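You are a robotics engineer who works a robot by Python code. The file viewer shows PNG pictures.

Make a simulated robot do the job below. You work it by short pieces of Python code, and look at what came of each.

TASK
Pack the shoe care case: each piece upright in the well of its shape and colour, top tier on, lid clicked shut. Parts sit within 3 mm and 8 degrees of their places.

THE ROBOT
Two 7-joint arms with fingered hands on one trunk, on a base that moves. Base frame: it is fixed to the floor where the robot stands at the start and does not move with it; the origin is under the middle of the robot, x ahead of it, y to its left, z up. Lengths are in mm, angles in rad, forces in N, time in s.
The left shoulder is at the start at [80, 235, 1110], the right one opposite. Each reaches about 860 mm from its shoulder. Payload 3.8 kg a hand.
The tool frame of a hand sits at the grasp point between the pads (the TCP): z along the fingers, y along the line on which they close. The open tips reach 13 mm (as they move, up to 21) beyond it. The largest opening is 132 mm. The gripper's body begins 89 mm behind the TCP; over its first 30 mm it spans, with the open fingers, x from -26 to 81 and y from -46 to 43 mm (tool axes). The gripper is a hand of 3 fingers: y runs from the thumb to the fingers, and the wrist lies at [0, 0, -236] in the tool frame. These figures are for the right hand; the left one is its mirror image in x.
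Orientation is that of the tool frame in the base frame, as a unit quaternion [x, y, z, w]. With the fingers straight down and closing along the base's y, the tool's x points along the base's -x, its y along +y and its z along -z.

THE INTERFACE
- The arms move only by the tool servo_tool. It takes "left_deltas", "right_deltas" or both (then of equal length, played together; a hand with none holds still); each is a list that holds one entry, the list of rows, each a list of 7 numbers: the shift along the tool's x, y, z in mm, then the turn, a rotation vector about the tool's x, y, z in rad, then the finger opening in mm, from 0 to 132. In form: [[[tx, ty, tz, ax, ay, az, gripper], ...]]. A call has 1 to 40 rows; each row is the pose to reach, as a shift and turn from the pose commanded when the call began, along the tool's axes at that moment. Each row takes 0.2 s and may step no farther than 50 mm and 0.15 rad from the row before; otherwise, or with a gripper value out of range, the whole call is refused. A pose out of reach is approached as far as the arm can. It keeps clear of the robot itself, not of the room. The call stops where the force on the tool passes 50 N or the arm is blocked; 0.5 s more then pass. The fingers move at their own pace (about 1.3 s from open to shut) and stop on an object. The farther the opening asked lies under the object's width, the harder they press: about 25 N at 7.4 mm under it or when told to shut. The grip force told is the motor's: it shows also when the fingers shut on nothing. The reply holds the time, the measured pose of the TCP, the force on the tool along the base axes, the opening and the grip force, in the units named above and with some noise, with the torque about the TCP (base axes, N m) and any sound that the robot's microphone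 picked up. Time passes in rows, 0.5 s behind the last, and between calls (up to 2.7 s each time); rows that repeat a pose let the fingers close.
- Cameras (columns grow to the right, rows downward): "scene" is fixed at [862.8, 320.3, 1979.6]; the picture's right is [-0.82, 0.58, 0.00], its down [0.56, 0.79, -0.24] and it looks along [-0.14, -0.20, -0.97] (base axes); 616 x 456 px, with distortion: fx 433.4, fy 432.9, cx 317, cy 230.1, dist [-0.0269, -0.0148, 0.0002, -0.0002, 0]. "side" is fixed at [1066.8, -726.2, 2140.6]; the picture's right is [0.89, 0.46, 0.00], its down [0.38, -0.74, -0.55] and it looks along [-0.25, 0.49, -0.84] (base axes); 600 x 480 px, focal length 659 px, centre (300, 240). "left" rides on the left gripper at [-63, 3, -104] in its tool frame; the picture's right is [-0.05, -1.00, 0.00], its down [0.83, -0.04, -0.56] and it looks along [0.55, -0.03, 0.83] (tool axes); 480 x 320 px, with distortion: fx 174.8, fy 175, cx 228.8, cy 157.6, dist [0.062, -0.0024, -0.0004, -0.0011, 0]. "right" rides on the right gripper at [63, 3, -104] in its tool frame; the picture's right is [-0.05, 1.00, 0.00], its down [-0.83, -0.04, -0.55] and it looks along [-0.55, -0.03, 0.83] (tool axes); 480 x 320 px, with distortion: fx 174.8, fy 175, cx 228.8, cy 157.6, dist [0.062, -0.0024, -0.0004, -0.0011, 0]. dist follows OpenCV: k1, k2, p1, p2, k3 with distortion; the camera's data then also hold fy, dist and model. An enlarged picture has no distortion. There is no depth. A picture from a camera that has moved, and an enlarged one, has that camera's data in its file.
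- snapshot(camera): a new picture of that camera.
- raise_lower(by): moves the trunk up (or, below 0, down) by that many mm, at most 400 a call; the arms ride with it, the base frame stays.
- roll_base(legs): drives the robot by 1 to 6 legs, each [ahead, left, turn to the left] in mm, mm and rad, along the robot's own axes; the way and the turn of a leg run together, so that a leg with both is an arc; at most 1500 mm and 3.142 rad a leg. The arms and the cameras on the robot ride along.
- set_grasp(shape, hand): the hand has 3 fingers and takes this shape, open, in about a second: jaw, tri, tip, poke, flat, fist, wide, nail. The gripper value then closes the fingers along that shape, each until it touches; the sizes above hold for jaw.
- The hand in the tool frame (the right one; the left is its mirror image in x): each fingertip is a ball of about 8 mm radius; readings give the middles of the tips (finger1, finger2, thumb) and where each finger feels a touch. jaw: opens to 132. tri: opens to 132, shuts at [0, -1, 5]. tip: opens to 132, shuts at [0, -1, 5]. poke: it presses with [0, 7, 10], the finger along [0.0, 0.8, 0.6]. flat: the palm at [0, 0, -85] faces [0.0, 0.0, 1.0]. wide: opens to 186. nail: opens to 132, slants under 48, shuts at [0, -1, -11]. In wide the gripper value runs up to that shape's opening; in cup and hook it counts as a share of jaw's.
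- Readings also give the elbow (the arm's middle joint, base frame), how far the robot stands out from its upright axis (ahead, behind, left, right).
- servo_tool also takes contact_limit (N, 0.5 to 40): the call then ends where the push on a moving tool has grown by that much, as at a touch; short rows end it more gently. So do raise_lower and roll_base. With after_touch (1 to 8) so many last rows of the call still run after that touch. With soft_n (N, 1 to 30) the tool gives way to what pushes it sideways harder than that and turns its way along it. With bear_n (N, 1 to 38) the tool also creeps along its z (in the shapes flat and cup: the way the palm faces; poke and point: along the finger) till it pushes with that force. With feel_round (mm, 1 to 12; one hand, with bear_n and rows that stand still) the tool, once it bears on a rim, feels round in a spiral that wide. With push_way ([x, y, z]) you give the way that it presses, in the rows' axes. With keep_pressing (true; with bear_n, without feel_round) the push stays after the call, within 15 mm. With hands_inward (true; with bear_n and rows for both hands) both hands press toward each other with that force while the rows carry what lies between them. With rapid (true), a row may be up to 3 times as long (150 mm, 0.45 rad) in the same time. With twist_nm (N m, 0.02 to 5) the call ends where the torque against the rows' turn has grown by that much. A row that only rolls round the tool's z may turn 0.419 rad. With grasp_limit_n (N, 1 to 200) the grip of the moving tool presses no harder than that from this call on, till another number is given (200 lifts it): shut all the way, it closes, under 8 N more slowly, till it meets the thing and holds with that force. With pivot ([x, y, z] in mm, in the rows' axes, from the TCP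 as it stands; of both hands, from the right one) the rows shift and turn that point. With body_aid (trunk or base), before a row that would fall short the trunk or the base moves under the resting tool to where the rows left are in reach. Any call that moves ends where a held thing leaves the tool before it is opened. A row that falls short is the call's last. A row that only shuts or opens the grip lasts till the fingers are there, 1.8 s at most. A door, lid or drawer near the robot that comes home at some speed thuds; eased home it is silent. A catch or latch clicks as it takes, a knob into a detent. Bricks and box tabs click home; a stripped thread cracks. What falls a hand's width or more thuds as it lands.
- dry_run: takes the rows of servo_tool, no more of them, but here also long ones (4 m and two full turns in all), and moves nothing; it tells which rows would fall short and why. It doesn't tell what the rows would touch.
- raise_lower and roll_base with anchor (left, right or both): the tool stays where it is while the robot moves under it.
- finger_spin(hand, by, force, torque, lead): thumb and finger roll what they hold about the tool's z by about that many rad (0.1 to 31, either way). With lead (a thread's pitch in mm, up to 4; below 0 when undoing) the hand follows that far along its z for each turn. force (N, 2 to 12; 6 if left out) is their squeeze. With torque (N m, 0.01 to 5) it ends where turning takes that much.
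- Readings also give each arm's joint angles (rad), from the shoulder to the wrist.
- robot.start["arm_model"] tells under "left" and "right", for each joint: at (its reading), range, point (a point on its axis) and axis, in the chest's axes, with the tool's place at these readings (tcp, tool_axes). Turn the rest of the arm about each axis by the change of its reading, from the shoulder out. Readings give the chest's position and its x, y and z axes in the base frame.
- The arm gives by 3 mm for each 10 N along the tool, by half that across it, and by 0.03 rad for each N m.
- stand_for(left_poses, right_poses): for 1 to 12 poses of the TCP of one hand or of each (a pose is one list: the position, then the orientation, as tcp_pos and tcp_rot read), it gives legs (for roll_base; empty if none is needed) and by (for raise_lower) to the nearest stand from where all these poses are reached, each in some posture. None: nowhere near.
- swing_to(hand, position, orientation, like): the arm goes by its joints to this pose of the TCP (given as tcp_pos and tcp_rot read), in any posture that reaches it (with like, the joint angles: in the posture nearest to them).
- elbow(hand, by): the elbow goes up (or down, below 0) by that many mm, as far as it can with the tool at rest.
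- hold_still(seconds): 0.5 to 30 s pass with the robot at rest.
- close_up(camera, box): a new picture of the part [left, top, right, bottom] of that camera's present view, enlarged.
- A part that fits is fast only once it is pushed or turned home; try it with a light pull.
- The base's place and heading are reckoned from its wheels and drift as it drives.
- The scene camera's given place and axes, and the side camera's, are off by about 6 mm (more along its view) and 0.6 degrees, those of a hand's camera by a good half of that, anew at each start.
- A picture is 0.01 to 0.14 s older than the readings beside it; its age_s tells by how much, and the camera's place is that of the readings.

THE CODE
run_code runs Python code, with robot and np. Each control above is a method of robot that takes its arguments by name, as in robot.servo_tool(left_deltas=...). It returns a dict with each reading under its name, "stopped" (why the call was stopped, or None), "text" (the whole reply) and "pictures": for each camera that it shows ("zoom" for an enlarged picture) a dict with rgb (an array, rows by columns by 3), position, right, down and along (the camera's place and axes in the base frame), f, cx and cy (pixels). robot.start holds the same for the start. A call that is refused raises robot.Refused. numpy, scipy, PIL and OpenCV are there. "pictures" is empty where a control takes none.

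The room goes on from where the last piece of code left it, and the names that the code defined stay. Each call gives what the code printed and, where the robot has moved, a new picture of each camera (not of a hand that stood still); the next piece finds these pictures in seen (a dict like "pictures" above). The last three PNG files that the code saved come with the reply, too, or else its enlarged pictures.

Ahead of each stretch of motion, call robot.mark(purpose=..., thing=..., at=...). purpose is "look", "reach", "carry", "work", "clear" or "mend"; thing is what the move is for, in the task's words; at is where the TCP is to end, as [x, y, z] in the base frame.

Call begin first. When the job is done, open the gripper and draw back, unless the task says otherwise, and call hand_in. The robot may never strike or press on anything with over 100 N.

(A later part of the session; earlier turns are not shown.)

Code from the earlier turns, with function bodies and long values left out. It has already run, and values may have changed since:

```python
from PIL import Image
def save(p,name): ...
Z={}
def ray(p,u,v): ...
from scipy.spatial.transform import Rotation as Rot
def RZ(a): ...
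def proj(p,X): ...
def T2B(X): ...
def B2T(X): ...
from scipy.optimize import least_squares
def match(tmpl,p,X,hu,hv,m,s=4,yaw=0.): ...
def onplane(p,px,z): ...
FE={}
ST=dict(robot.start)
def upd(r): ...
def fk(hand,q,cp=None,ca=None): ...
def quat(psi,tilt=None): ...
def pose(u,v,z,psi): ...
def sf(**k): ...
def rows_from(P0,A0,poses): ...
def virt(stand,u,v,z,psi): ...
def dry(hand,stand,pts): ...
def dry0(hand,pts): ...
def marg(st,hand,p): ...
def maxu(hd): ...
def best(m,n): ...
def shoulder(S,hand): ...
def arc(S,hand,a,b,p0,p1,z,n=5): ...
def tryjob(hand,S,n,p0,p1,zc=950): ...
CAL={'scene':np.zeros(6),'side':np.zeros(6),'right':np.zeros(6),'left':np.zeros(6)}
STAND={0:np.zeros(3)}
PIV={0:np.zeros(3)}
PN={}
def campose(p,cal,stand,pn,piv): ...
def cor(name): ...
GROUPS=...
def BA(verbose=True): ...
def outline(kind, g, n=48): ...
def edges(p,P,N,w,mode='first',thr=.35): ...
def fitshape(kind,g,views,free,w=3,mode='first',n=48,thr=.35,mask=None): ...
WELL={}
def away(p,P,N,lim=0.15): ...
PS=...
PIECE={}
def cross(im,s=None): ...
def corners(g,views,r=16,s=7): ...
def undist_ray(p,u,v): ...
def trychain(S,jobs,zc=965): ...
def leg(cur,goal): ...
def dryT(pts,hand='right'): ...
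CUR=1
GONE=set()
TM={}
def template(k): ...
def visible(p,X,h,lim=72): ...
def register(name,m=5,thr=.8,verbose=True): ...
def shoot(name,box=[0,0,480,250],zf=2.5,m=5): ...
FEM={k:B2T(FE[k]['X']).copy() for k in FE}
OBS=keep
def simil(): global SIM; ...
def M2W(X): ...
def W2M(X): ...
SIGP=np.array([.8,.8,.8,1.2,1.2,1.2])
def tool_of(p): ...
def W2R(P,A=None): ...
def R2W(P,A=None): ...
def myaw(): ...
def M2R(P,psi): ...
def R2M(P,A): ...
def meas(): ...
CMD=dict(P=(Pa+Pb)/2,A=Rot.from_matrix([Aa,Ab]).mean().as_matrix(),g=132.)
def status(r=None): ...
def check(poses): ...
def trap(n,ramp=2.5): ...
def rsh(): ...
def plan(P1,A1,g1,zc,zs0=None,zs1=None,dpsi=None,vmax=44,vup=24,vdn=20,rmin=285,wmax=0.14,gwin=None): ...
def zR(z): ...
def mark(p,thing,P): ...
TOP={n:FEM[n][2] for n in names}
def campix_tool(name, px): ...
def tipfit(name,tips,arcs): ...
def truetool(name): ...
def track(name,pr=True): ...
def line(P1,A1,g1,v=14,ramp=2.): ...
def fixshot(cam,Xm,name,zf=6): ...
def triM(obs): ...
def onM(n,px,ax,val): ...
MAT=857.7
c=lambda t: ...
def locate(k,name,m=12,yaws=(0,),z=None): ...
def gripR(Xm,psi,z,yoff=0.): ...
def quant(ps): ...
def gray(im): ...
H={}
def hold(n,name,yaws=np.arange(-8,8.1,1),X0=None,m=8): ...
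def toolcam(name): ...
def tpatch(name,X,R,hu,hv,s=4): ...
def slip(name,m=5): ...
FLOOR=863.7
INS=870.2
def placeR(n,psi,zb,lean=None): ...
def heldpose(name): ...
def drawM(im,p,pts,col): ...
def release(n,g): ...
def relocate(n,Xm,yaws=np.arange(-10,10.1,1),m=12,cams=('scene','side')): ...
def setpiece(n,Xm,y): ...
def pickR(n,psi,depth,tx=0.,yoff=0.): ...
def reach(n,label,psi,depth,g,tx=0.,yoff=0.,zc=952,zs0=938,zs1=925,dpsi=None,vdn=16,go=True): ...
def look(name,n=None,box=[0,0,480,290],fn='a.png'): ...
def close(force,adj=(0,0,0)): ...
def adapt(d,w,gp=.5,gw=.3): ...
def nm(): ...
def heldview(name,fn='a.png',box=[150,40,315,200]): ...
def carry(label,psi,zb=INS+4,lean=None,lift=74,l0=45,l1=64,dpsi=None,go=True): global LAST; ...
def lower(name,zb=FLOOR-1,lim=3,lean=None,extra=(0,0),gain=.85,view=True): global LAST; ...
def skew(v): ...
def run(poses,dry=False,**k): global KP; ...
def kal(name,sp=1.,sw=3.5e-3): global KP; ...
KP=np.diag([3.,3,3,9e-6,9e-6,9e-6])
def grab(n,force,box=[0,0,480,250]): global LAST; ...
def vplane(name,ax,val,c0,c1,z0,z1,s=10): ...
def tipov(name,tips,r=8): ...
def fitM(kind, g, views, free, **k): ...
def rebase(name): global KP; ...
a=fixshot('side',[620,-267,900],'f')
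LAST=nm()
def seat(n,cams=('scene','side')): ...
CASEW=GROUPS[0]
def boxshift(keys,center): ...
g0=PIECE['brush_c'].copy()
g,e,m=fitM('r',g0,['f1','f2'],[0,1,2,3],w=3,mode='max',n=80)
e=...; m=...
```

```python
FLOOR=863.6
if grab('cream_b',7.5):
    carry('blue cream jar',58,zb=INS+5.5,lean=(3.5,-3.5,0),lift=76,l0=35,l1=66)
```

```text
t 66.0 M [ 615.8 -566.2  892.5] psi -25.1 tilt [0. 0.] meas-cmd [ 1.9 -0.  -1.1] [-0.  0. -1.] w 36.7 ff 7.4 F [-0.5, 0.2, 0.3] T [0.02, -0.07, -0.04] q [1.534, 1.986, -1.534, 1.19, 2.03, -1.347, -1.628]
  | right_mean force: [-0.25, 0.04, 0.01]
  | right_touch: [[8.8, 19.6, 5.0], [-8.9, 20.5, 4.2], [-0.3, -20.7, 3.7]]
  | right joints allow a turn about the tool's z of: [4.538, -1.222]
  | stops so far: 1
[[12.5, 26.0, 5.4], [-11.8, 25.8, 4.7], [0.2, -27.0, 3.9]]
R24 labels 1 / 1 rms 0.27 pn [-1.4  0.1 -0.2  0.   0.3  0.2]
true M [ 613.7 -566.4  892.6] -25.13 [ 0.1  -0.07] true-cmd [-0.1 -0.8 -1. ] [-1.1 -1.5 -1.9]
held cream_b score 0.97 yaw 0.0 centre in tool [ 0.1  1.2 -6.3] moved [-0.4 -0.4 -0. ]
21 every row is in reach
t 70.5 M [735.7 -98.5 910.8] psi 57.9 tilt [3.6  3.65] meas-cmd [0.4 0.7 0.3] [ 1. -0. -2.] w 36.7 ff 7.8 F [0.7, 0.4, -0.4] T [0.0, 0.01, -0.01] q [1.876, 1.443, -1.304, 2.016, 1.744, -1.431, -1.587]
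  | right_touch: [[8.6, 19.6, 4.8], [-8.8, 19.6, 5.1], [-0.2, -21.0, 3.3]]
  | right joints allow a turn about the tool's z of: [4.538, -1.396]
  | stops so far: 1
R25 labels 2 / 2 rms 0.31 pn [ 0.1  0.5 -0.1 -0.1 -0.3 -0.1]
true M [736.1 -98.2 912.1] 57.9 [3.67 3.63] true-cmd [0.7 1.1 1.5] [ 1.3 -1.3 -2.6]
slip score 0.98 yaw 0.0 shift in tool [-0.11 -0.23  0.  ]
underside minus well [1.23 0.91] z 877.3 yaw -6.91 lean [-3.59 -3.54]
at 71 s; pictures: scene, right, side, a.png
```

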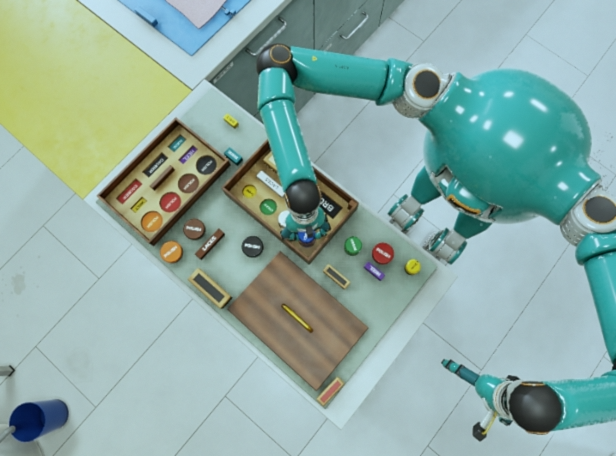

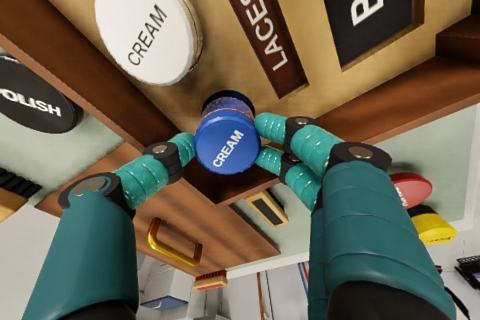

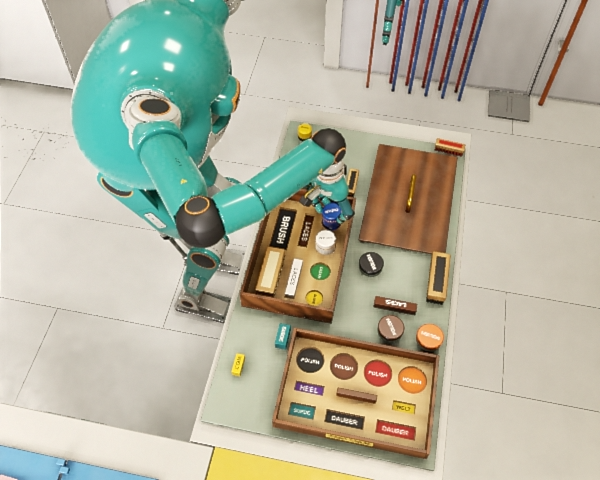

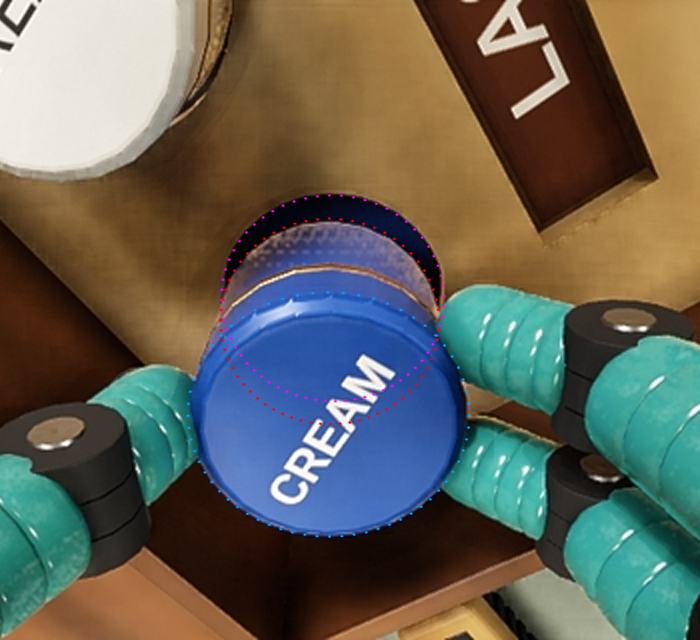

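```python
r=lower(LAST,865.3,lim=3,lean=(3.5,-3.5,0),extra=(.2,.2),gain=.7,view=False);save(Z[LAST],'a.png')
```

```text
underside minus well [1.23 0.91] z 877.3 yaw -6.91 lean [-3.59 -3.54]
t 72.1 M [735.6 -98.8 898.9] psi 57.8 tilt [3.9  3.51] meas-cmd [0.9 1.1 0.3] [ 0. -6. -5.] w 36.7 ff 7.8 F [-0.9, 0.1, 0.9] T [-0.05, 0.0, -0.02] q [1.852, 1.442, -1.311, 2.025, 1.719, -1.407, -1.583]
  | right_touch: [[8.5, 19.4, 4.4], [-8.9, 19.9, 4.5], [-0.1, -21.0, 4.3]]
  | right joints allow a turn about the tool's z of: [4.538, -1.396]
  | stops so far: 1
no labels
true M [736.1 -98.5 900. ] 57.94 [3.83 3.61] true-cmd [1.3 1.5 1.3] [ 1.6 -4.1 -2.3]
slip score 0.95 yaw -1.0 shift in tool [-0.56 -0.02  0.  ]
underside minus well [1.35 0.56] z 865.2 yaw -6.88 lean [-3.75 -3.52]
at 72 s; pictures: scene, right, side, a.png
```

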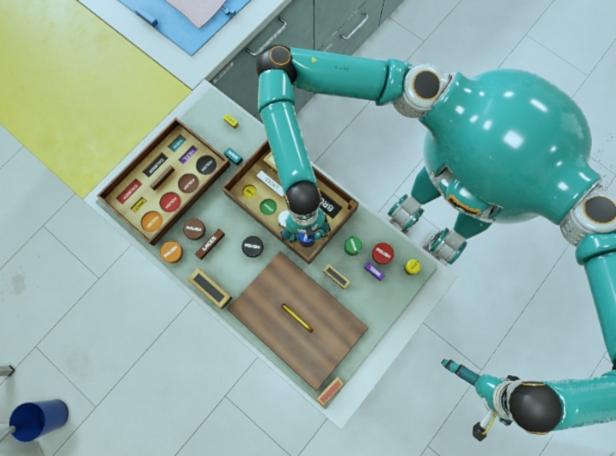

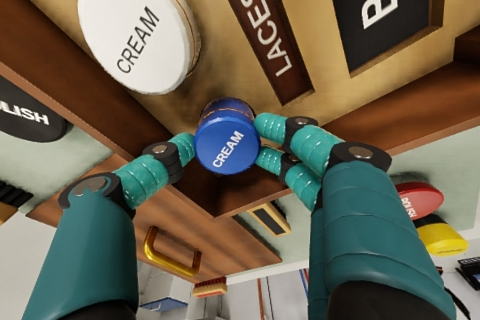

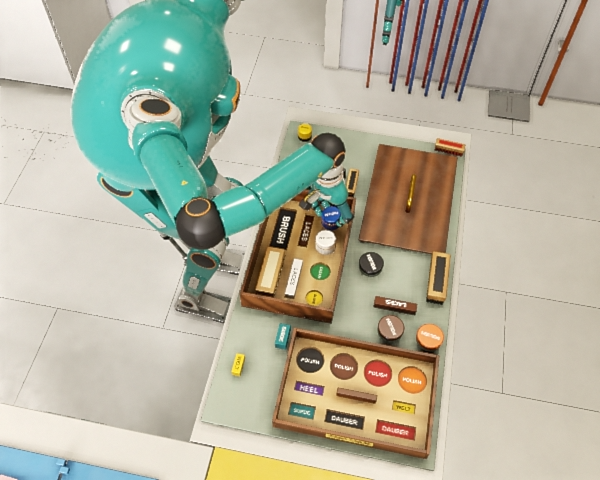

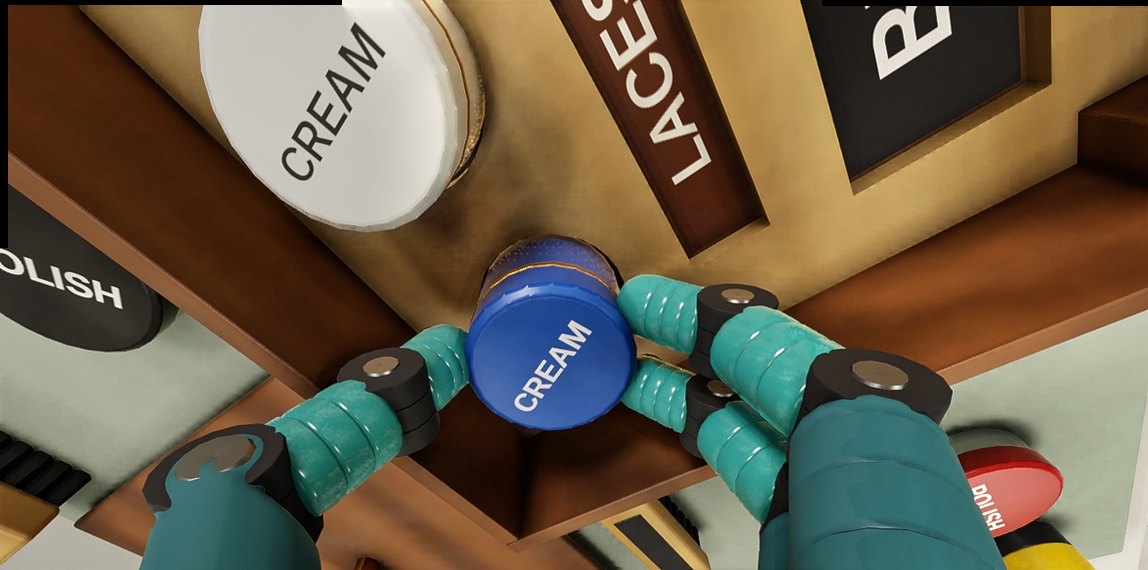

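```python
for k in list(OBS['SC']): template(k)
LM=list(OBS['SC'])
def register(name,m=5,thr=.75,verbose=True,loose=False):
    PN.setdefault(name,np.zeros(6));p0=Z[name]
    for it,mm in enumerate((m,2,1.5)):
        p=cor(name);ob={}
        for k in LM:
            y=FE[k].get('yaw',0.);h=FE[k]['h'];hh=(abs(np.cos(y))*h[0]+abs(np.sin(y))*h[1],abs(np.sin(y))*h[0]+abs(np.cos(y))*h[1])
            if k in GONE or not visible(p,FE[k]['X'],np.array(hh)*.9): continue
            X,sc=match(TM[k],p,FE[k]['X'],*h,mm,yaw=y)
            if sc>thr: ob[k]=proj(p,X)
        ks=list(ob)
        if len(ks)==0: OBS[name]={};print('no labels');return
        px=np.array([ob[k] for k in ks]);X=np.array([FE[k]['X'] for k in ks]);sg=SIGP*(12 if loose else 1)
        def f(v):
            C,Rc=campose(p0,CAL[p0['cam']],STAND[p0['stand']],v,PIV[p0['stand']]);Y=(X-C)@Rc
            e=(Y[:,:2]/Y[:,2:]-(px-[p0['cx'],p0['cy']])/p0['f'])*Y[:,2:];d=np.linalg.norm(Y,axis=1,keepdims=True)
            return np.r_[(e/((0.08+0.0004*d)*d/Y[:,2:])).ravel(),v/sg]
        r=least_squares(f,PN[name],loss='soft_l1',f_scale=3);r=least_squares(f,r.x,loss='cauchy',f_scale=3);PN[name]=r.x
        e=np.linalg.norm(r.fun[:-6].reshape(-1,2),axis=1)
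    OBS[name]={k:ob[k] for k,x in zip(ks,e) if x<5}
    if verbose: print(name,'labels',len(OBS[name]),'/',len(ks),'rms',np.sqrt(np.mean(e[e<5]**2)).round(2),'pn',PN[name].round(1))
SEAT={}
def seat(n,cams=('scene','side'),ys=None):
    g=WELL[n];X0=np.array([g[0],g[1],TOP[n]-MAT+FLOOR]);kind=PS[n.split('_')[0]][0];obs=[];yy=None
    for cam in cams:
        fixshot(cam,X0,'f_'+cam)
        Y=ys if ys is not None else (np.arange(0,360,4) if kind=='c' else np.r_[[b+np.arange(-4,4.1,1) for b in(0,90,180,270)]].ravel())
        if yy is not None: Y=yy+np.arange(-4,4.1,2)
        X,sc,y=locate(n,'f_'+cam,6,Y,M2W(X0))
        if X is None or sc<.8: print(n,cam,'not seen',round(sc,2));continue
        X,sc,y=locate(n,'f_'+cam,2,y+np.arange(-2,2.1,.5),X);obs.append(('f_'+cam,*proj(cor('f_'+cam),X)));yy=y;Xl=W2M(X)
        off=np.r_[PIECE[n][:2]-FEM[n][:2],0]@RZ(np.radians(y)).T
    if len(obs)==1: print(n,'one view',obs[0][0],'yaw',yy,'off',(Xl+off-X0).round(1))
    if len(obs)==2:
        X,e=triM(obs);print(n,'yaw',yy,'top minus seated',(X+off-X0).round(1),e);SEAT[n]=X+off-X0
        k='p_'+n;FE[k]=dict(X=M2W(X),h=FE[n]['h'],yaw=np.radians(yy));TM[k]=TM[n]
        if k not in LM: LM.append(k)
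release('blue cream jar',45);GONE.add('w_cream_b')
reach('cream_g','green cream jar',30,9,56,yoff=.7,zc=948,zs0=936,zs1=935)
for n in('cream_w','laces_w','brush_c','cream_b'): seat(n)
LAST=nm();look(LAST,'cream_g');kal(LAST)
```

```text
t 73.2 M [735.3 -99.1 898.4] psi 57.9 tilt [3.6  3.65] meas-cmd [ 0.7  0.7 -0.2] [ 1. -0. -2.] w 43.5 ff 0.0 F [0.1, 0.1, -0.7] T [0.0, 0.01, -0.06] q [1.85, 1.442, -1.311, 2.025, 1.719, -1.407, -1.583]
  | right_mean force: [0.27, 0.29, 0.44]
  | right joints allow a turn about the tool's z of: [4.538, -1.396]
  | stops so far: 1
13 every row is in reach
t 76.3 M [678.5   9.3 894.3] psi 29.9 tilt [0.23 0.03] meas-cmd [1.9 1.7 0.3] [ 2. -4. -2.] w 55.5 ff 0.0 F [0.3, 0.3, -0.5] T [0.0, -0.02, 0.0] q [1.948, 1.147, -1.361, 2.135, 1.71, -1.47, -0.686]
  | right joints allow a turn about the tool's z of: [3.665, -2.269]
  | stops so far: 1
cream_w yaw 0.0 top minus seated [-1.6 -0.6 -0.1] [0.1, 0.1]
laces_w yaw -0.5 top minus seated [0.4 0.3 0.1] [0.0, 0.0]
brush_c yaw 0.0 top minus seated [ 1.4 -0.5  0.2] [0.1, 0.1]
cream_b yaw 82.5 top minus seated [-0.2 -1.3 -0.1] [0.1, 0.1]
R27 labels 1 / 1 rms 0.32 pn [ 0.8  0.4  1.4  0.3 -0.5 -0. ]
true M [678.4   9.3 894.4] 30.0 [0.3  0.03] true-cmd [1.9 1.7 0.4] [ 1.7 -5.  -0.1]
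label score 0.97 yaw 0.0 centre in tool [ 2.6  1.  -4.5] moved [-0.2  0.1  0. ]
at 76 s; pictures: scene, right, side, a.png
```

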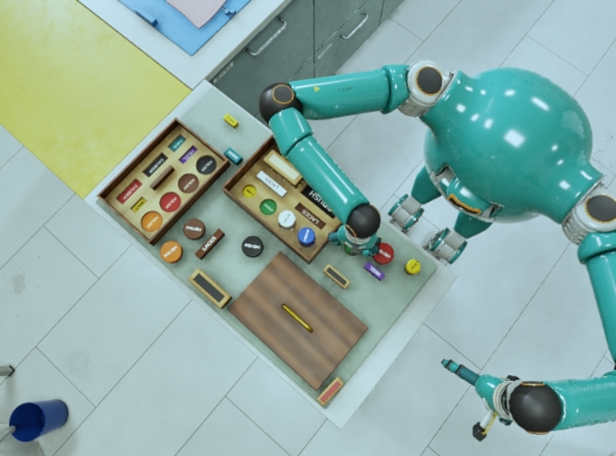

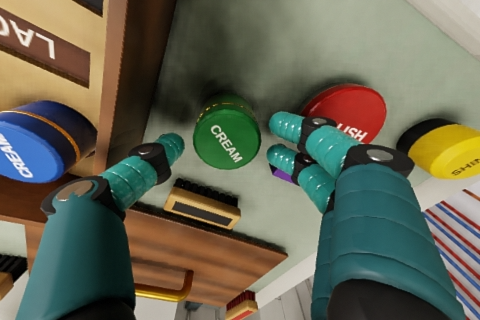

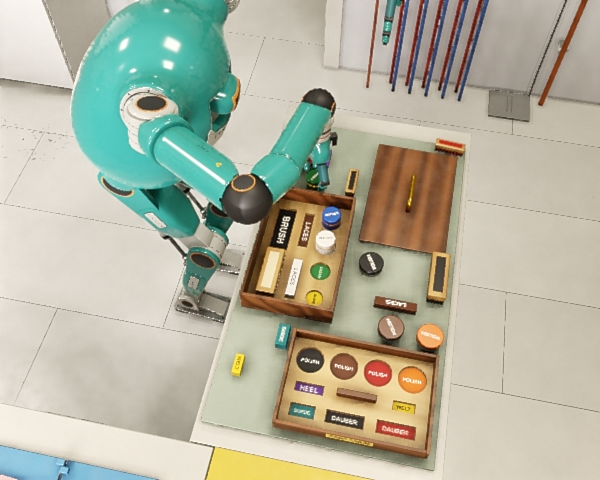

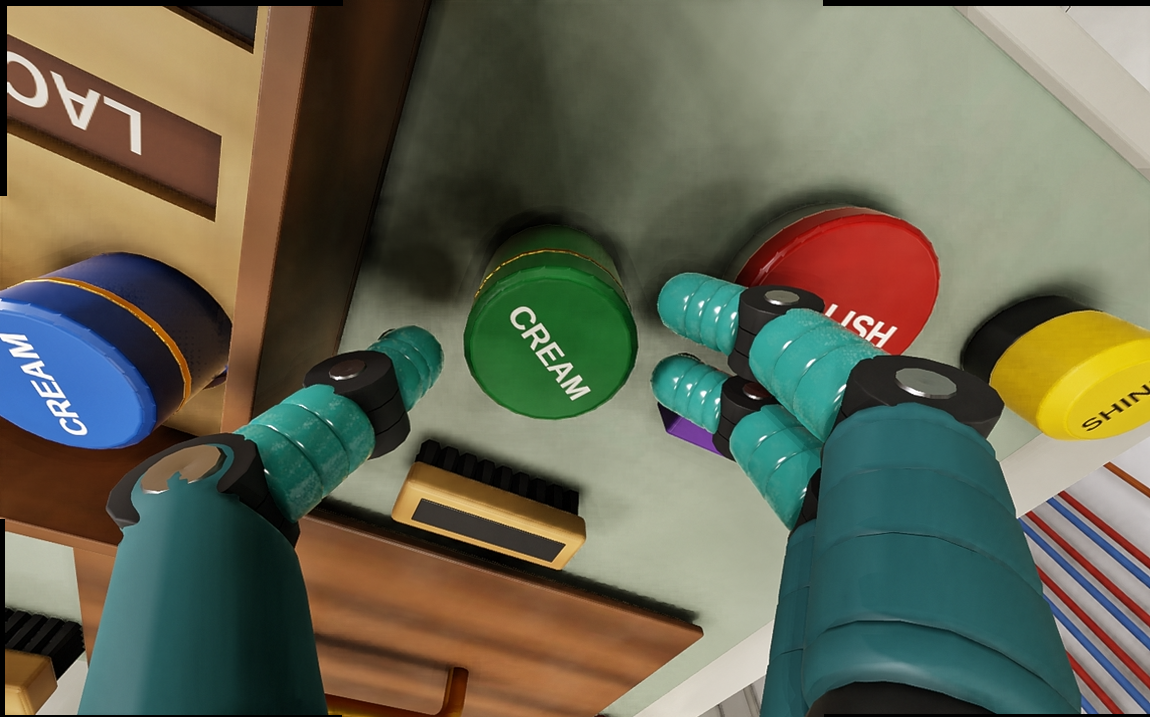

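```python
if grab('cream_g',7.5):
    carry('green cream jar',5,zb=INS+4,lift=76,l0=64,l1=62)
```

```text
t 77.6 M [678.8   9.1 894.4] psi 29.9 tilt [0.23 0.03] meas-cmd [1.6 1.1 0.3] [ 1. -3. -1.] w 36.4 ff 5.5 F [0.2, -0.5, 0.3] T [-0.03, 0.01, 0.04] q [1.948, 1.147, -1.361, 2.135, 1.71, -1.47, -0.686]
  | right_mean force: [-0.14, -0.02, -0.26]
  | right_touch: [[8.3, 22.0, 5.3], [-8.2, 19.6, 4.5], [0.0, -21.5, 3.3]]
  | right joints allow a turn about the tool's z of: [3.665, -2.269]
  | stops so far: 1
[[12.0, 28.0, 5.8], [-11.7, 26.4, 5.6], [-0.1, -28.5, 4.2]]
R28 labels 2 / 2 rms 0.18 pn [ 1.1  0.7  1.   0.3 -0.4 -0.1]
true M [679.    9.3 894.1] 29.98 [0.32 0.01] true-cmd [ 1.7  1.3 -0.1] [ 1.2 -4.6  0.5]
held cream_g score 0.98 yaw 0.25 centre in tool [ 2.8  1.3 -4.9] moved [0.  0.3 0. ]
17 every row is in reach
t 81.5 M [ 740.2 -234.7  910.2] psi 5.3 tilt [ 0.46 -0.04] meas-cmd [ 1.1 -0.5 -0.4] [ 2. -2.  5.] w 36.1 ff 7.5 F [-0.3, 1.4, -0.2] T [0.01, -0.02, 0.03] q [1.827, 1.642, -1.368, 1.841, 1.777, -1.478, -1.059]
  | right_touch: [[9.9, 22.0, 5.5], [-9.4, 19.8, 5.2], [-0.6, -20.9, 3.8]]
  | right joints allow a turn about the tool's z of: [4.014, -1.92]
  | stops so far: 1
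R29 labels 7 / 7 rms 0.32 pn [-0.1  0.2  0.7  0.2 -0.5  0.4]
true M [ 739.7 -234.5  910.1] 5.36 [ 0.52 -0.18] true-cmd [ 0.5 -0.4 -0.5] [-0.  -4.2  6.3]
slip score 0.99 yaw 0.0 shift in tool [-0.12  0.22  0.  ]
underside minus well [ 0.63 -0.36] z 873.7 yaw -24.37 lean [-0.23  0.06]
at 81 s; pictures: scene, right, side, a.png
```

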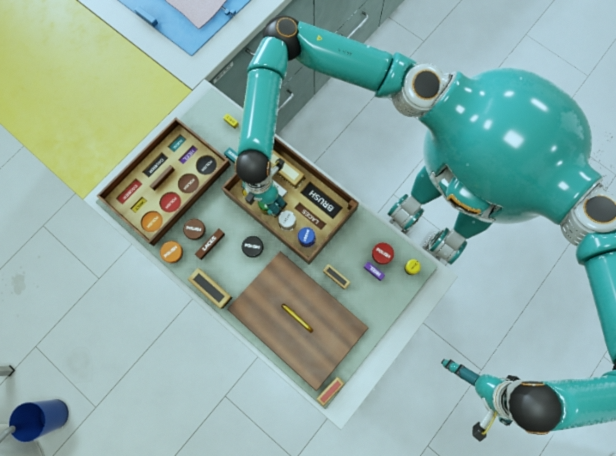

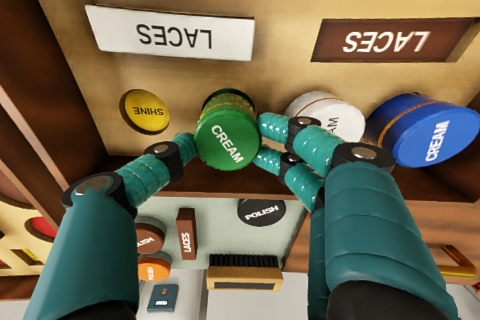

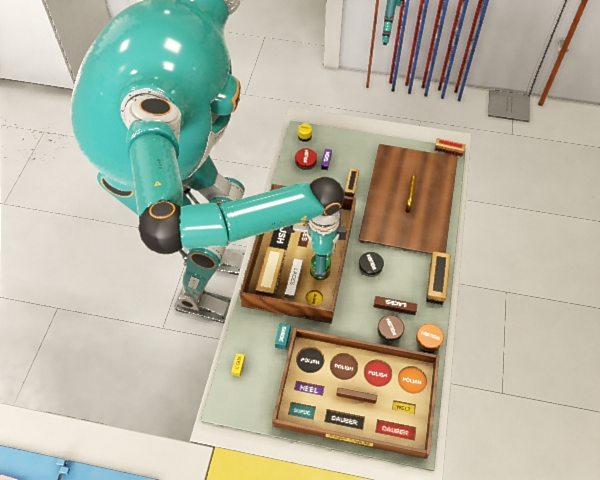

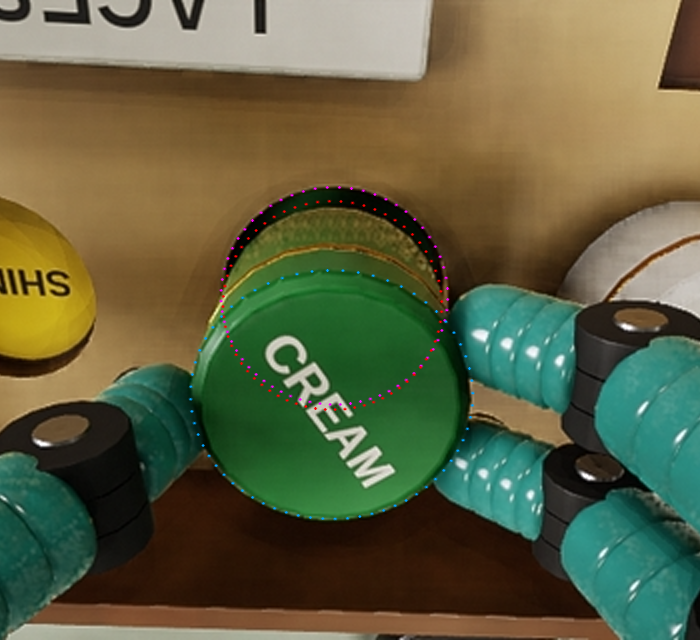

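```python
def bottomfit(name,w=2.5,lim=.55,mode='max'):
    n=H['n'];kind,a,b=PS[n.split('_')[0]];P,A=truetool(name);Rp=A@H['Rp'];bt=W2M(P+A@H['c']-Rp[:,2]*H['h']*SIM[0])
    z=robot.close_up(camera='right',box=[185,70,275,130])['pictures']['zoom'];p=dict(cor(name));p.update(rgb=np.array(z['rgb']).astype(np.uint8),f=z['f'],cx=z['cx'],cy=z['cy'])
    O,N=outline('c',[0,0,0,0,a,b],72);dirc=A[:,0];sel=(N@Rp.T)@dirc>lim;O=O[sel]@Rp.T*SIM[0];N=N[sel]@Rp.T;c0=M2W(bt)
    sh=np.zeros(3)
    for ww in(w,1.2):
        E=edges(p,B2T(c0+sh+O),B2T(N),ww,mode);I=[i for i,q in E];X=[]
        for i,q in E:
            o,d=ray(p,*q);X.append(o+d*((c0-o)@Rp[:,2])/(d@Rp[:,2]))
        X=np.array(X);f=lambda x:np.r_[((X-c0-O[I]-np.r_[x,0])*N[I]).sum(1),x@A[:2,1]*.5]
        r=least_squares(f,sh[:2],loss='cauchy',f_scale=.3);sh=np.r_[r.x,0]
    print('lower edge shift (u,v)',(RZ(-myaw())@sh)[:2].round(2),'med',np.median(abs(r.fun)).round(2),len(I));return (RZ(-myaw())@sh)[:2]
sh=bottomfit(LAST)
r=lower(LAST,FLOOR-.3,lim=3,extra=-sh*.8,gain=.8)
```

```text
lower edge shift (u,v) [1.09 0.18] med 0.05 23
underside minus well [ 0.63 -0.36] z 873.7 yaw -24.37 lean [-0.23  0.06]
t 82.7 M [ 738.8 -233.2  900.8] psi 5.3 tilt [ 0.45 -0.15] meas-cmd [0.5 0.7 0.6] [ 0. -3.  5.] w 36.1 ff 7.7 F [-0.7, 0.6, -1.5] T [0.02, 0.02, 0.01] q [1.808, 1.646, -1.374, 1.859, 1.765, -1.454, -1.051]
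  | right_touch: [[10.2, 21.6, 5.0], [-9.5, 20.0, 5.2], [-0.3, -20.5, 3.4]]
  | right joints allow a turn about the tool's z of: [4.014, -1.92]
  | stops so far: 1
R30 labels 4 / 4 rms 0.57 pn [ 0.1  0.6 -0.7  0.2 -0.2  1.1]
true M [ 736.8 -234.   900.6] 5.29 [ 0.49 -0.25] true-cmd [-1.2 -0.6  0.4] [-1.3 -3.9  5. ]
slip score 0.98 yaw 0.0 shift in tool [0. 0. 0.]
underside minus well [-2.24  0.05] z 864.3 yaw -24.44 lean [-0.2   0.13]
at 83 s; pictures: scene, right, side, a.png
```

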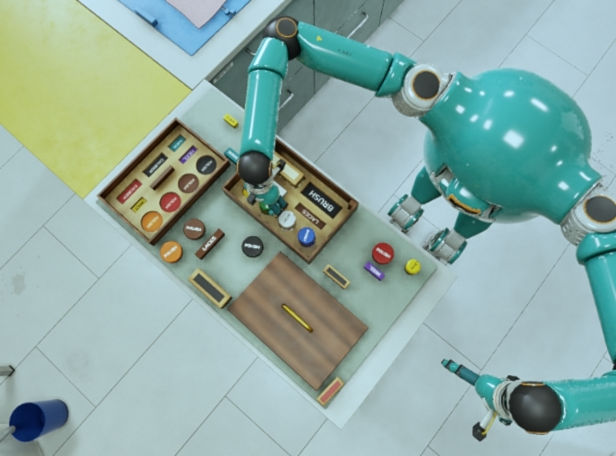

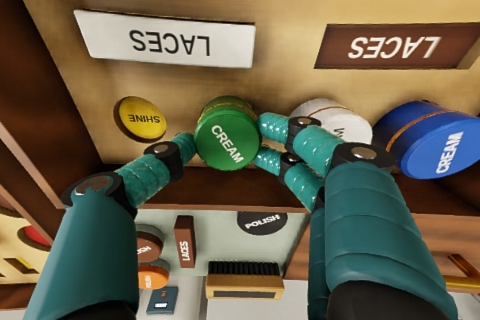

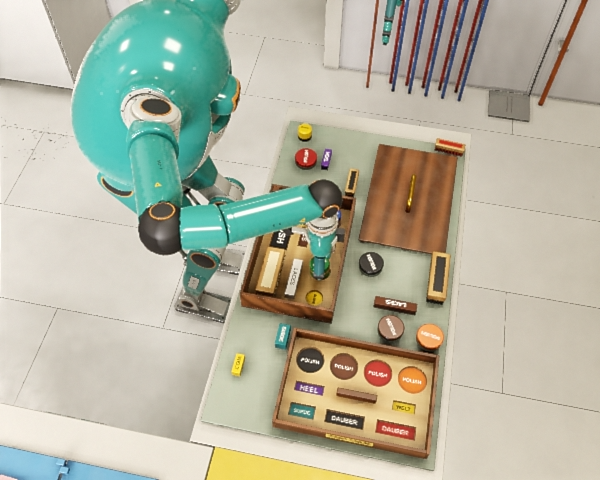

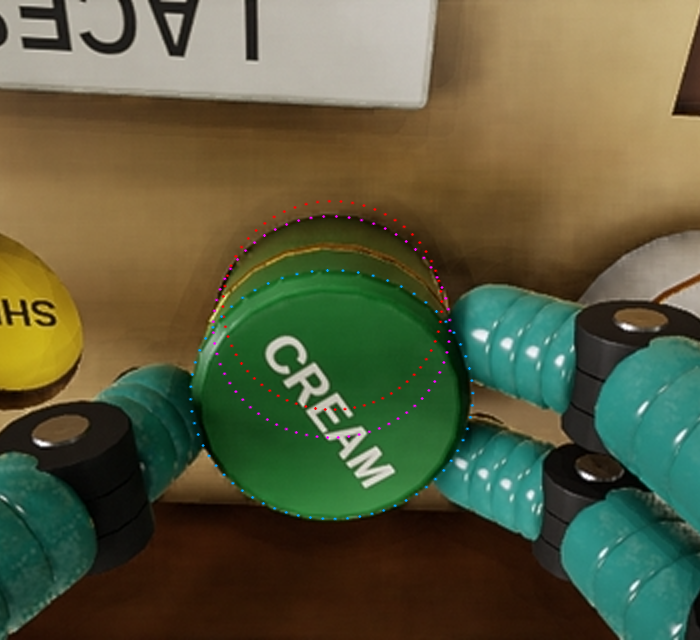

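```python
def lower(name,zb=None,lim=3,lean=None,extra=(0,0),keep=.4,view=True):
    global LAST
    zb=FLOOR-.3 if zb is None else zb
    kal(name);b=heldpose(name);g=WELL[H['n']];Pm,A=W2R(*truetool(name));P=CMD['P']+keep*(Pm-CMD['P'])
    psi=R2M(P,A)[1];Pt,At=placeR(H['n'],psi,zb,lean)
    w=Rot.from_matrix(At@A.T).as_rotvec()
    if np.linalg.norm(w)<.009: w=w*0
    At=Rot.from_rotvec(w).as_matrix()@A
    tb=lambda P,A:P+A@H['c']-(A@H['Rp'])[:,2]*H['h']
    d=W2R(M2W([g[0]+extra[0],g[1]+extra[1],zb]))-tb(P,At);print('move',d.round(1),(w*1000).round(0))
    zs=np.r_[np.arange(1.5,-d[2]-2.5,3.5),-d[2]-1,-d[2]];ps=[]
    for i,z in enumerate(np.r_[.4,zs]):
        s=min(1,.7+i*.3);ps.append((CMD['P']+np.r_[d[:2]*s,-z],Rot.from_rotvec(w*s).as_matrix()@CMD['A'],CMD['g']))
    r=run(ps,contact_limit=lim)
    LAST=nm();shoot(LAST,box=[0,0,480,230],zf=2.5);track(LAST);slip(LAST);heldpose(LAST)
    if view: heldview(LAST)
    return r
kal(LAST);release('green cream jar',45);GONE.add('w_cream_g')
reach('shine','yellow shine bottle',45,10.5,48,yoff=.9,zc=948,zs0=934,zs1=920)
seat('cream_g')
LAST=nm();look(LAST,'shine');kal(LAST)
```

```text
t 83.8 M [ 738.7 -233.1  900.7] psi 5.3 tilt [ 0.46 -0.04] meas-cmd [0.6 0.9 0.4] [ 2. -2.  4.] w 44.0 ff 0.1 F [0.3, 0.9, -0.5] T [-0.01, 0.0, 0.01] q [1.806, 1.646, -1.374, 1.859, 1.765, -1.454, -1.052]
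  | right_mean force: [0.25, -0.18, 0.14]
  | right joints allow a turn about the tool's z of: [4.014, -1.92]
  | stops so far: 1
18 every row is in reach
t 87.7 M [619.1 160.  889.1] psi 44.6 tilt [-0.28  0.16] meas-cmd [-0.3 -0.2  1.6] [ 1.  5. -6.] w 48.3 ff 0.0 F [-0.5, -0.2, -0.4] T [-0.03, 0.02, -0.02] q [2.079, 0.682, -1.377, 2.047, 1.712, -1.459, -0.553]
  | right joints allow a turn about the tool's z of: [4.189, -2.443]
  | stops so far: 1
cream_g yaw 335.5 top minus seated [-1.6  0.2  0.1] [0.1, 0.1]
R31 labels 2 / 2 rms 0.31 pn [ 1.1  0.5  0.8  0.1 -0.3  0.3]
true M [619.7 159.9 888.4] 44.77 [-0.33  0.16] true-cmd [ 0.3 -0.1  0.8] [ 1.2  6.3 -3.9]
label score 0.93 yaw 0.0 centre in tool [ 0.1  1.5 -5.5] moved [-0.1  0.2  0. ]
at 88 s; pictures: scene, right, side, a.png
```

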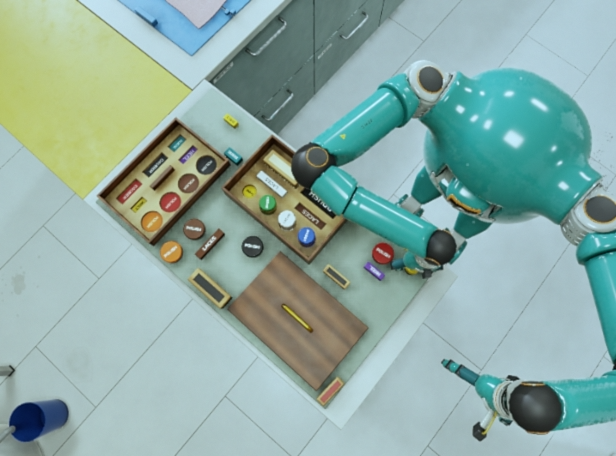

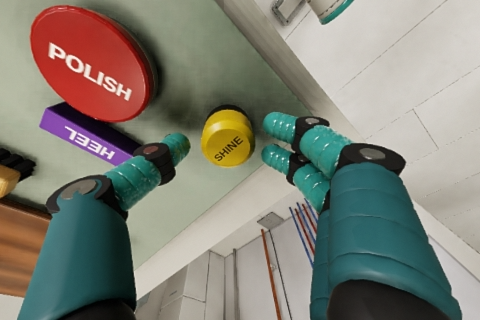

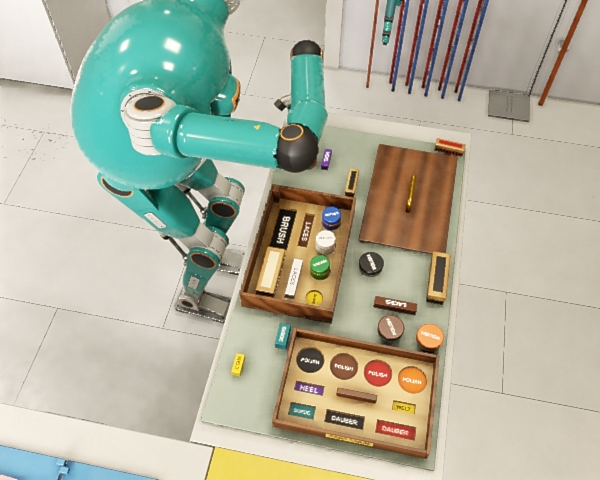

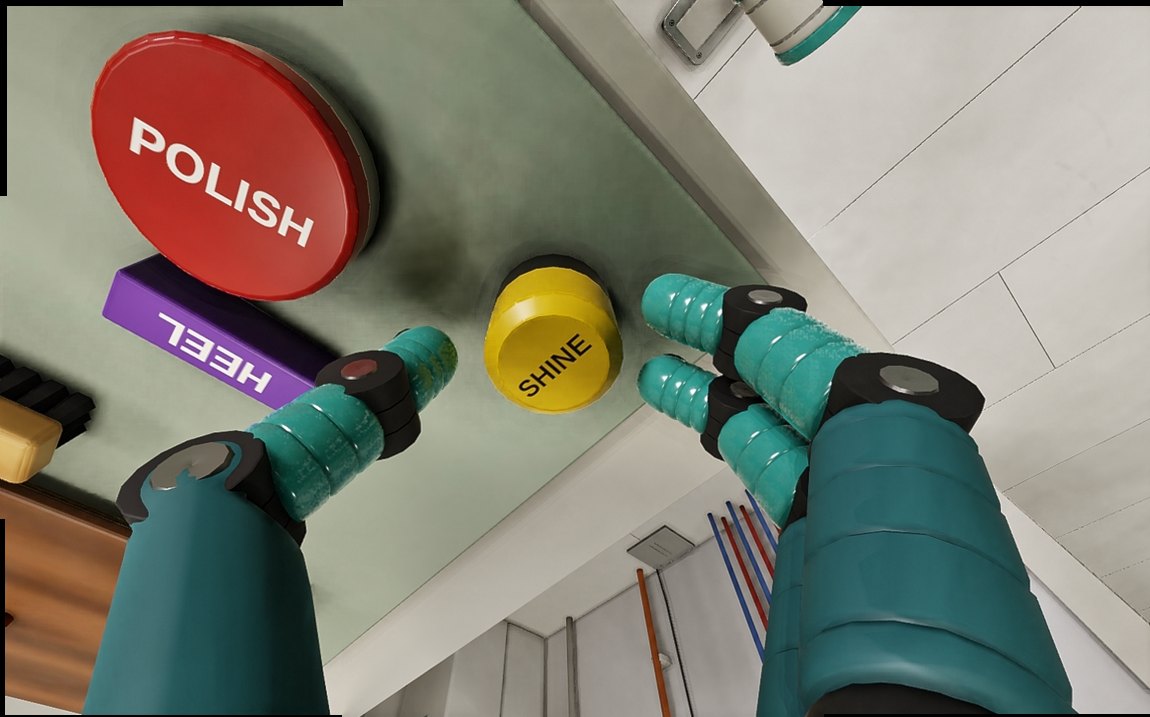

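```python
if grab('shine',6):
    carry('yellow shine bottle',45,zb=INS+4,lift=76,l0=32,l1=64)
    sh=bottomfit(LAST)
```

```text
t 89.1 M [619.4 159.8 889.3] psi 44.6 tilt [-0.28  0.16] meas-cmd [-0.1 -0.3  1.3] [ 1.  5. -6.] w 31.3 ff 3.9 F [-0.4, 0.2, -0.6] T [-0.03, 0.01, 0.02] q [2.079, 0.682, -1.377, 2.047, 1.712, -1.459, -0.553]
  | right_mean force: [0.23, 0.08, 0.23]
  | right_touch: [[8.7, 16.5, 5.4], [-8.2, 15.3, 5.8], [1.2, -18.0, 4.2]]
  | right joints allow a turn about the tool's z of: [4.189, -2.443]
  | stops so far: 1
[[12.5, 21.1, 4.9], [-12.1, 22.2, 5.6], [-0.2, -25.3, 3.7]]
R32 labels 2 / 2 rms 0.34 pn [ 1.1  0.6  0.8  0.1 -0.3  0.3]
true M [620.  159.8 888.6] 44.75 [-0.3   0.19] true-cmd [ 0.4 -0.2  0.6] [ 1.5  5.  -3.9]
held shine score 0.97 yaw -0.5 centre in tool [ 0.   0.1 -5.4] moved [ 1.1 -0.9 -0. ]
21 every row is in reach
t 93.8 M [ 738.4 -300.8  905. ] psi 45.1 tilt [-0.17  0.19] meas-cmd [ 1.8  0.7 -0.1] [ 1. -2.  1.] w 29.7 ff 6.0 F [-0.4, 0.1, 0.7] T [0.0, -0.01, -0.03] q [1.696, 1.714, -1.302, 1.714, 1.789, -1.475, -1.967]
  | right_touch: [[7.7, 15.8, 5.2], [-7.8, 17.2, 4.9], [2.1, -17.1, 3.1]]
  | right joints allow a turn about the tool's z of: [4.887, -1.047]
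  | stops so far: 1
R33 labels 4 / 4 rms 0.18 pn [-0.   0.1  0.2 -0.  -0.4 -0. ]
true M [ 737.  -301.5  905.4] 45.25 [-0.16  0.27] true-cmd [ 0.6 -0.4  0.4] [ 2.1 -2.   4.3]
slip score 0.95 yaw 0.0 shift in tool [-0.    0.71  0.  ]
underside minus well [0.04 0.05] z 874.6 yaw -0.0 lean [-0.14 -0.09]
lower edge shift (u,v) [0.71 0.52] med 0.13 23
at 94 s; pictures: scene, right, side, a.png
```

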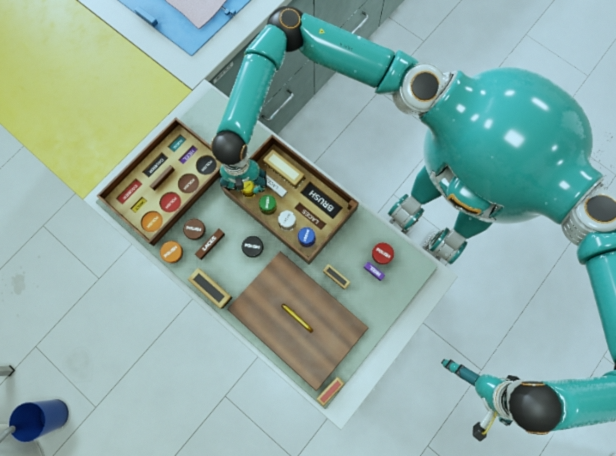

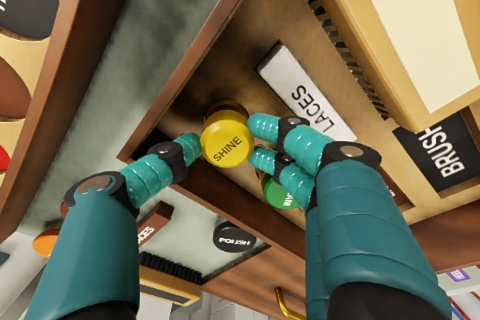

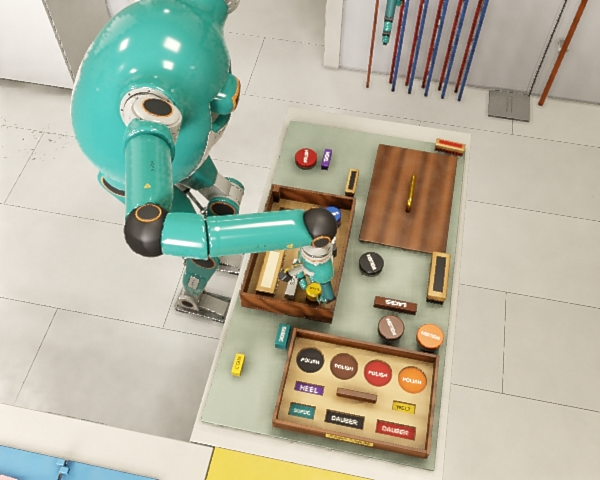

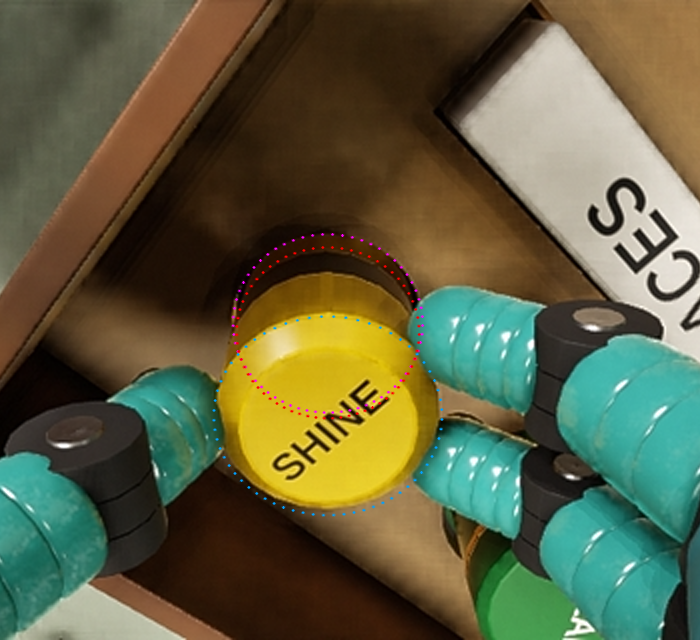

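```python
r=lower(LAST,extra=-sh*.4)
```

```text
underside minus well [0.04 0.05] z 874.6 yaw -0.0 lean [-0.14 -0.09]
move [  0.   -0.5 -10.9] [-0.  0.  0.]
t 95.2 M [ 735.8 -299.8  893.9] psi 45.1 tilt [-0.17  0.19] meas-cmd [-1.2  1.6 -0.2] [ 0. -2.  1.] w 29.7 ff 6.5 F [-0.5, 0.1, 2.9] T [0.04, 0.01, 0.0] q [1.674, 1.71, -1.309, 1.723, 1.782, -1.445, -1.963]
  | right_touch: [[8.1, 15.7, 5.2], [-7.9, 16.6, 4.8], [1.2, -17.5, 3.4]]
  | right joints allow a turn about the tool's z of: [4.887, -1.047]
  | stops so far: 1
R34 labels 2 / 2 rms 0.44 pn [-1.   0.   0.3 -0.   0.3  0.6]
true M [ 736.1 -301.2  894.4] 45.14 [-0.19  0.26] true-cmd [-0.5  0.3  0.2] [ 1.6 -1.3  2.1]
slip score 0.97 yaw -0.5 shift in tool [-0.17 -0.18 -0.  ]
underside minus well [-0.88  0.35] z 863.5 yaw -0.11 lean [-0.11 -0.07]
at 95 s; pictures: scene, right, side, a.png
```

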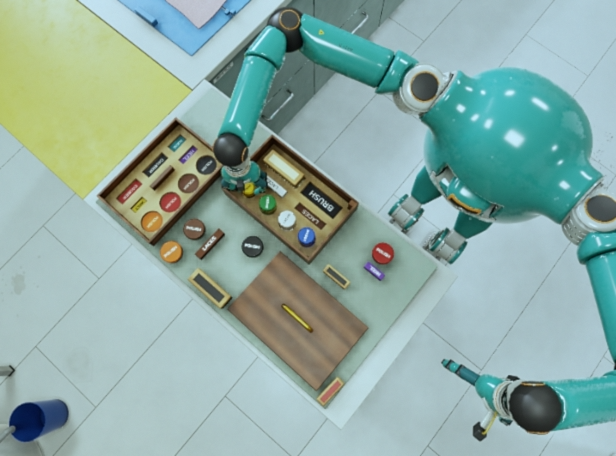

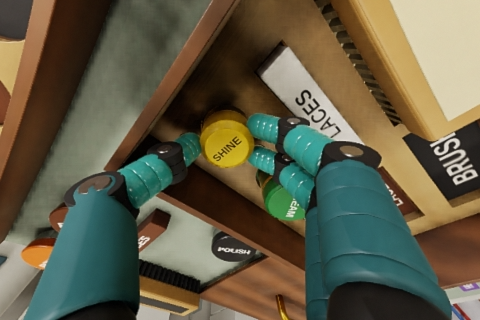

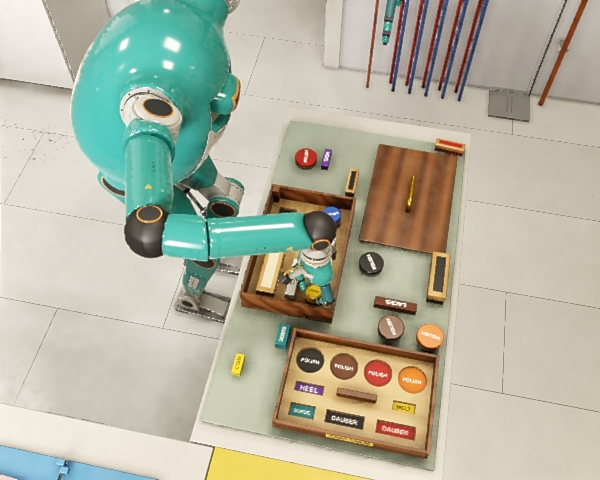

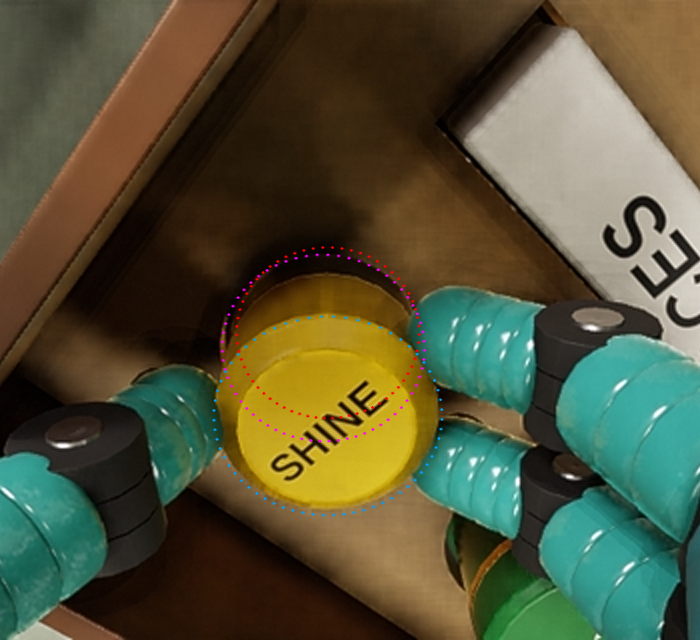

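```python
kal(LAST);mark('clear','yellow shine bottle',CMD['P']+[0,0,80]);run([(CMD['P'],CMD['A'],38.)]);GONE.add('w_shine')
run(line(CMD['P']+[0,0,80],CMD['A'],38.,v=24))
def baseM():
    x,y,h=ST['robot x, y, heading'];P=W2M(R2W([x,y,860]));return P[0],P[1],np.degrees(h+STAND[CUR][2]/1000-myaw())
print('base',np.round(baseM(),1))
def drive(u,v,hd,purpose,thing):
    global CUR,KP
    x,y,h=ST['robot x, y, heading'];g=W2R(M2W([u,v,860]));gh=myaw()+np.radians(hd)-STAND[CUR][2]/1000
    L=leg(np.array([x,y,h]),[g[0],g[1],gh]);print('leg',np.round(L,3))
    mark(purpose,thing,RZ(gh-h)@(CMD['P']-[x,y,0])+[g[0],g[1],0])
    r=upd(robot.roll_base(legs=[L]));x2,y2,h2=ST['robot x, y, heading']
    CMD['P']=RZ(h2-h)@(CMD['P']-[x,y,0])+[x2,y2,0];CMD['A']=RZ(h2-h)@CMD['A'];KP=KP+np.diag([1.,1,1,2e-6,2e-6,4e-6])
    STAND[CUR+1]=STAND[CUR].copy();PIV[CUR+1]=PIV[CUR].copy();CUR+=1
    status(r);print('base',np.round(baseM(),1))
drive(258,143,32,'reach','red dauber')
```

```text
t 96.2 M [ 736.4 -300.8  893.6] psi 45.1 tilt [-0.17  0.19] meas-cmd [-0.3  0.7 -0.6] [ 0. -2.  0.] w 37.4 ff 0.1 F [0.4, 0.6, 0.0] T [0.03, -0.01, 0.03] q [1.672, 1.71, -1.309, 1.724, 1.78, -1.443, -1.963]
  | right_mean force: [-0.13, -0.01, 1.11]
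  | right joints allow a turn about the tool's z of: [4.887, -1.047]
  | stops so far: 1
t 97.8 M [ 736.  -302.   975.8] psi 45.1 tilt [-0.17  0.19] meas-cmd [-0.3 -0.6  1.3] [ 0. -2.  0.] w 37.6 ff 0.1 F [0.1, -0.4, -0.4] T [-0.04, 0.02, 0.03] q [1.784, 1.719, -1.203, 1.662, 1.826, -1.665, -1.979]
  | right joints allow a turn about the tool's z of: [4.887, -1.047]
  | stops so far: 1
base [264.7 145.2  -0.7]
leg [-7.124 -0.284  0.57 ]
t 100.0 M [896.5  23.4 973.3] psi 78.1 tilt [-0.32  0.07] meas-cmd [-4.9 -1.4 -1.2] [ 1. -0.  1.] w 37.6 ff 0.0 F [0.4, -0.5, 0.0] T [0.01, 0.0, 0.0] q [1.782, 1.721, -1.204, 1.662, 1.826, -1.663, -1.979]
  | stops so far: 1
base [262.7 141.9  32.3]
at 100 s; pictures: scene, right, left, side
```

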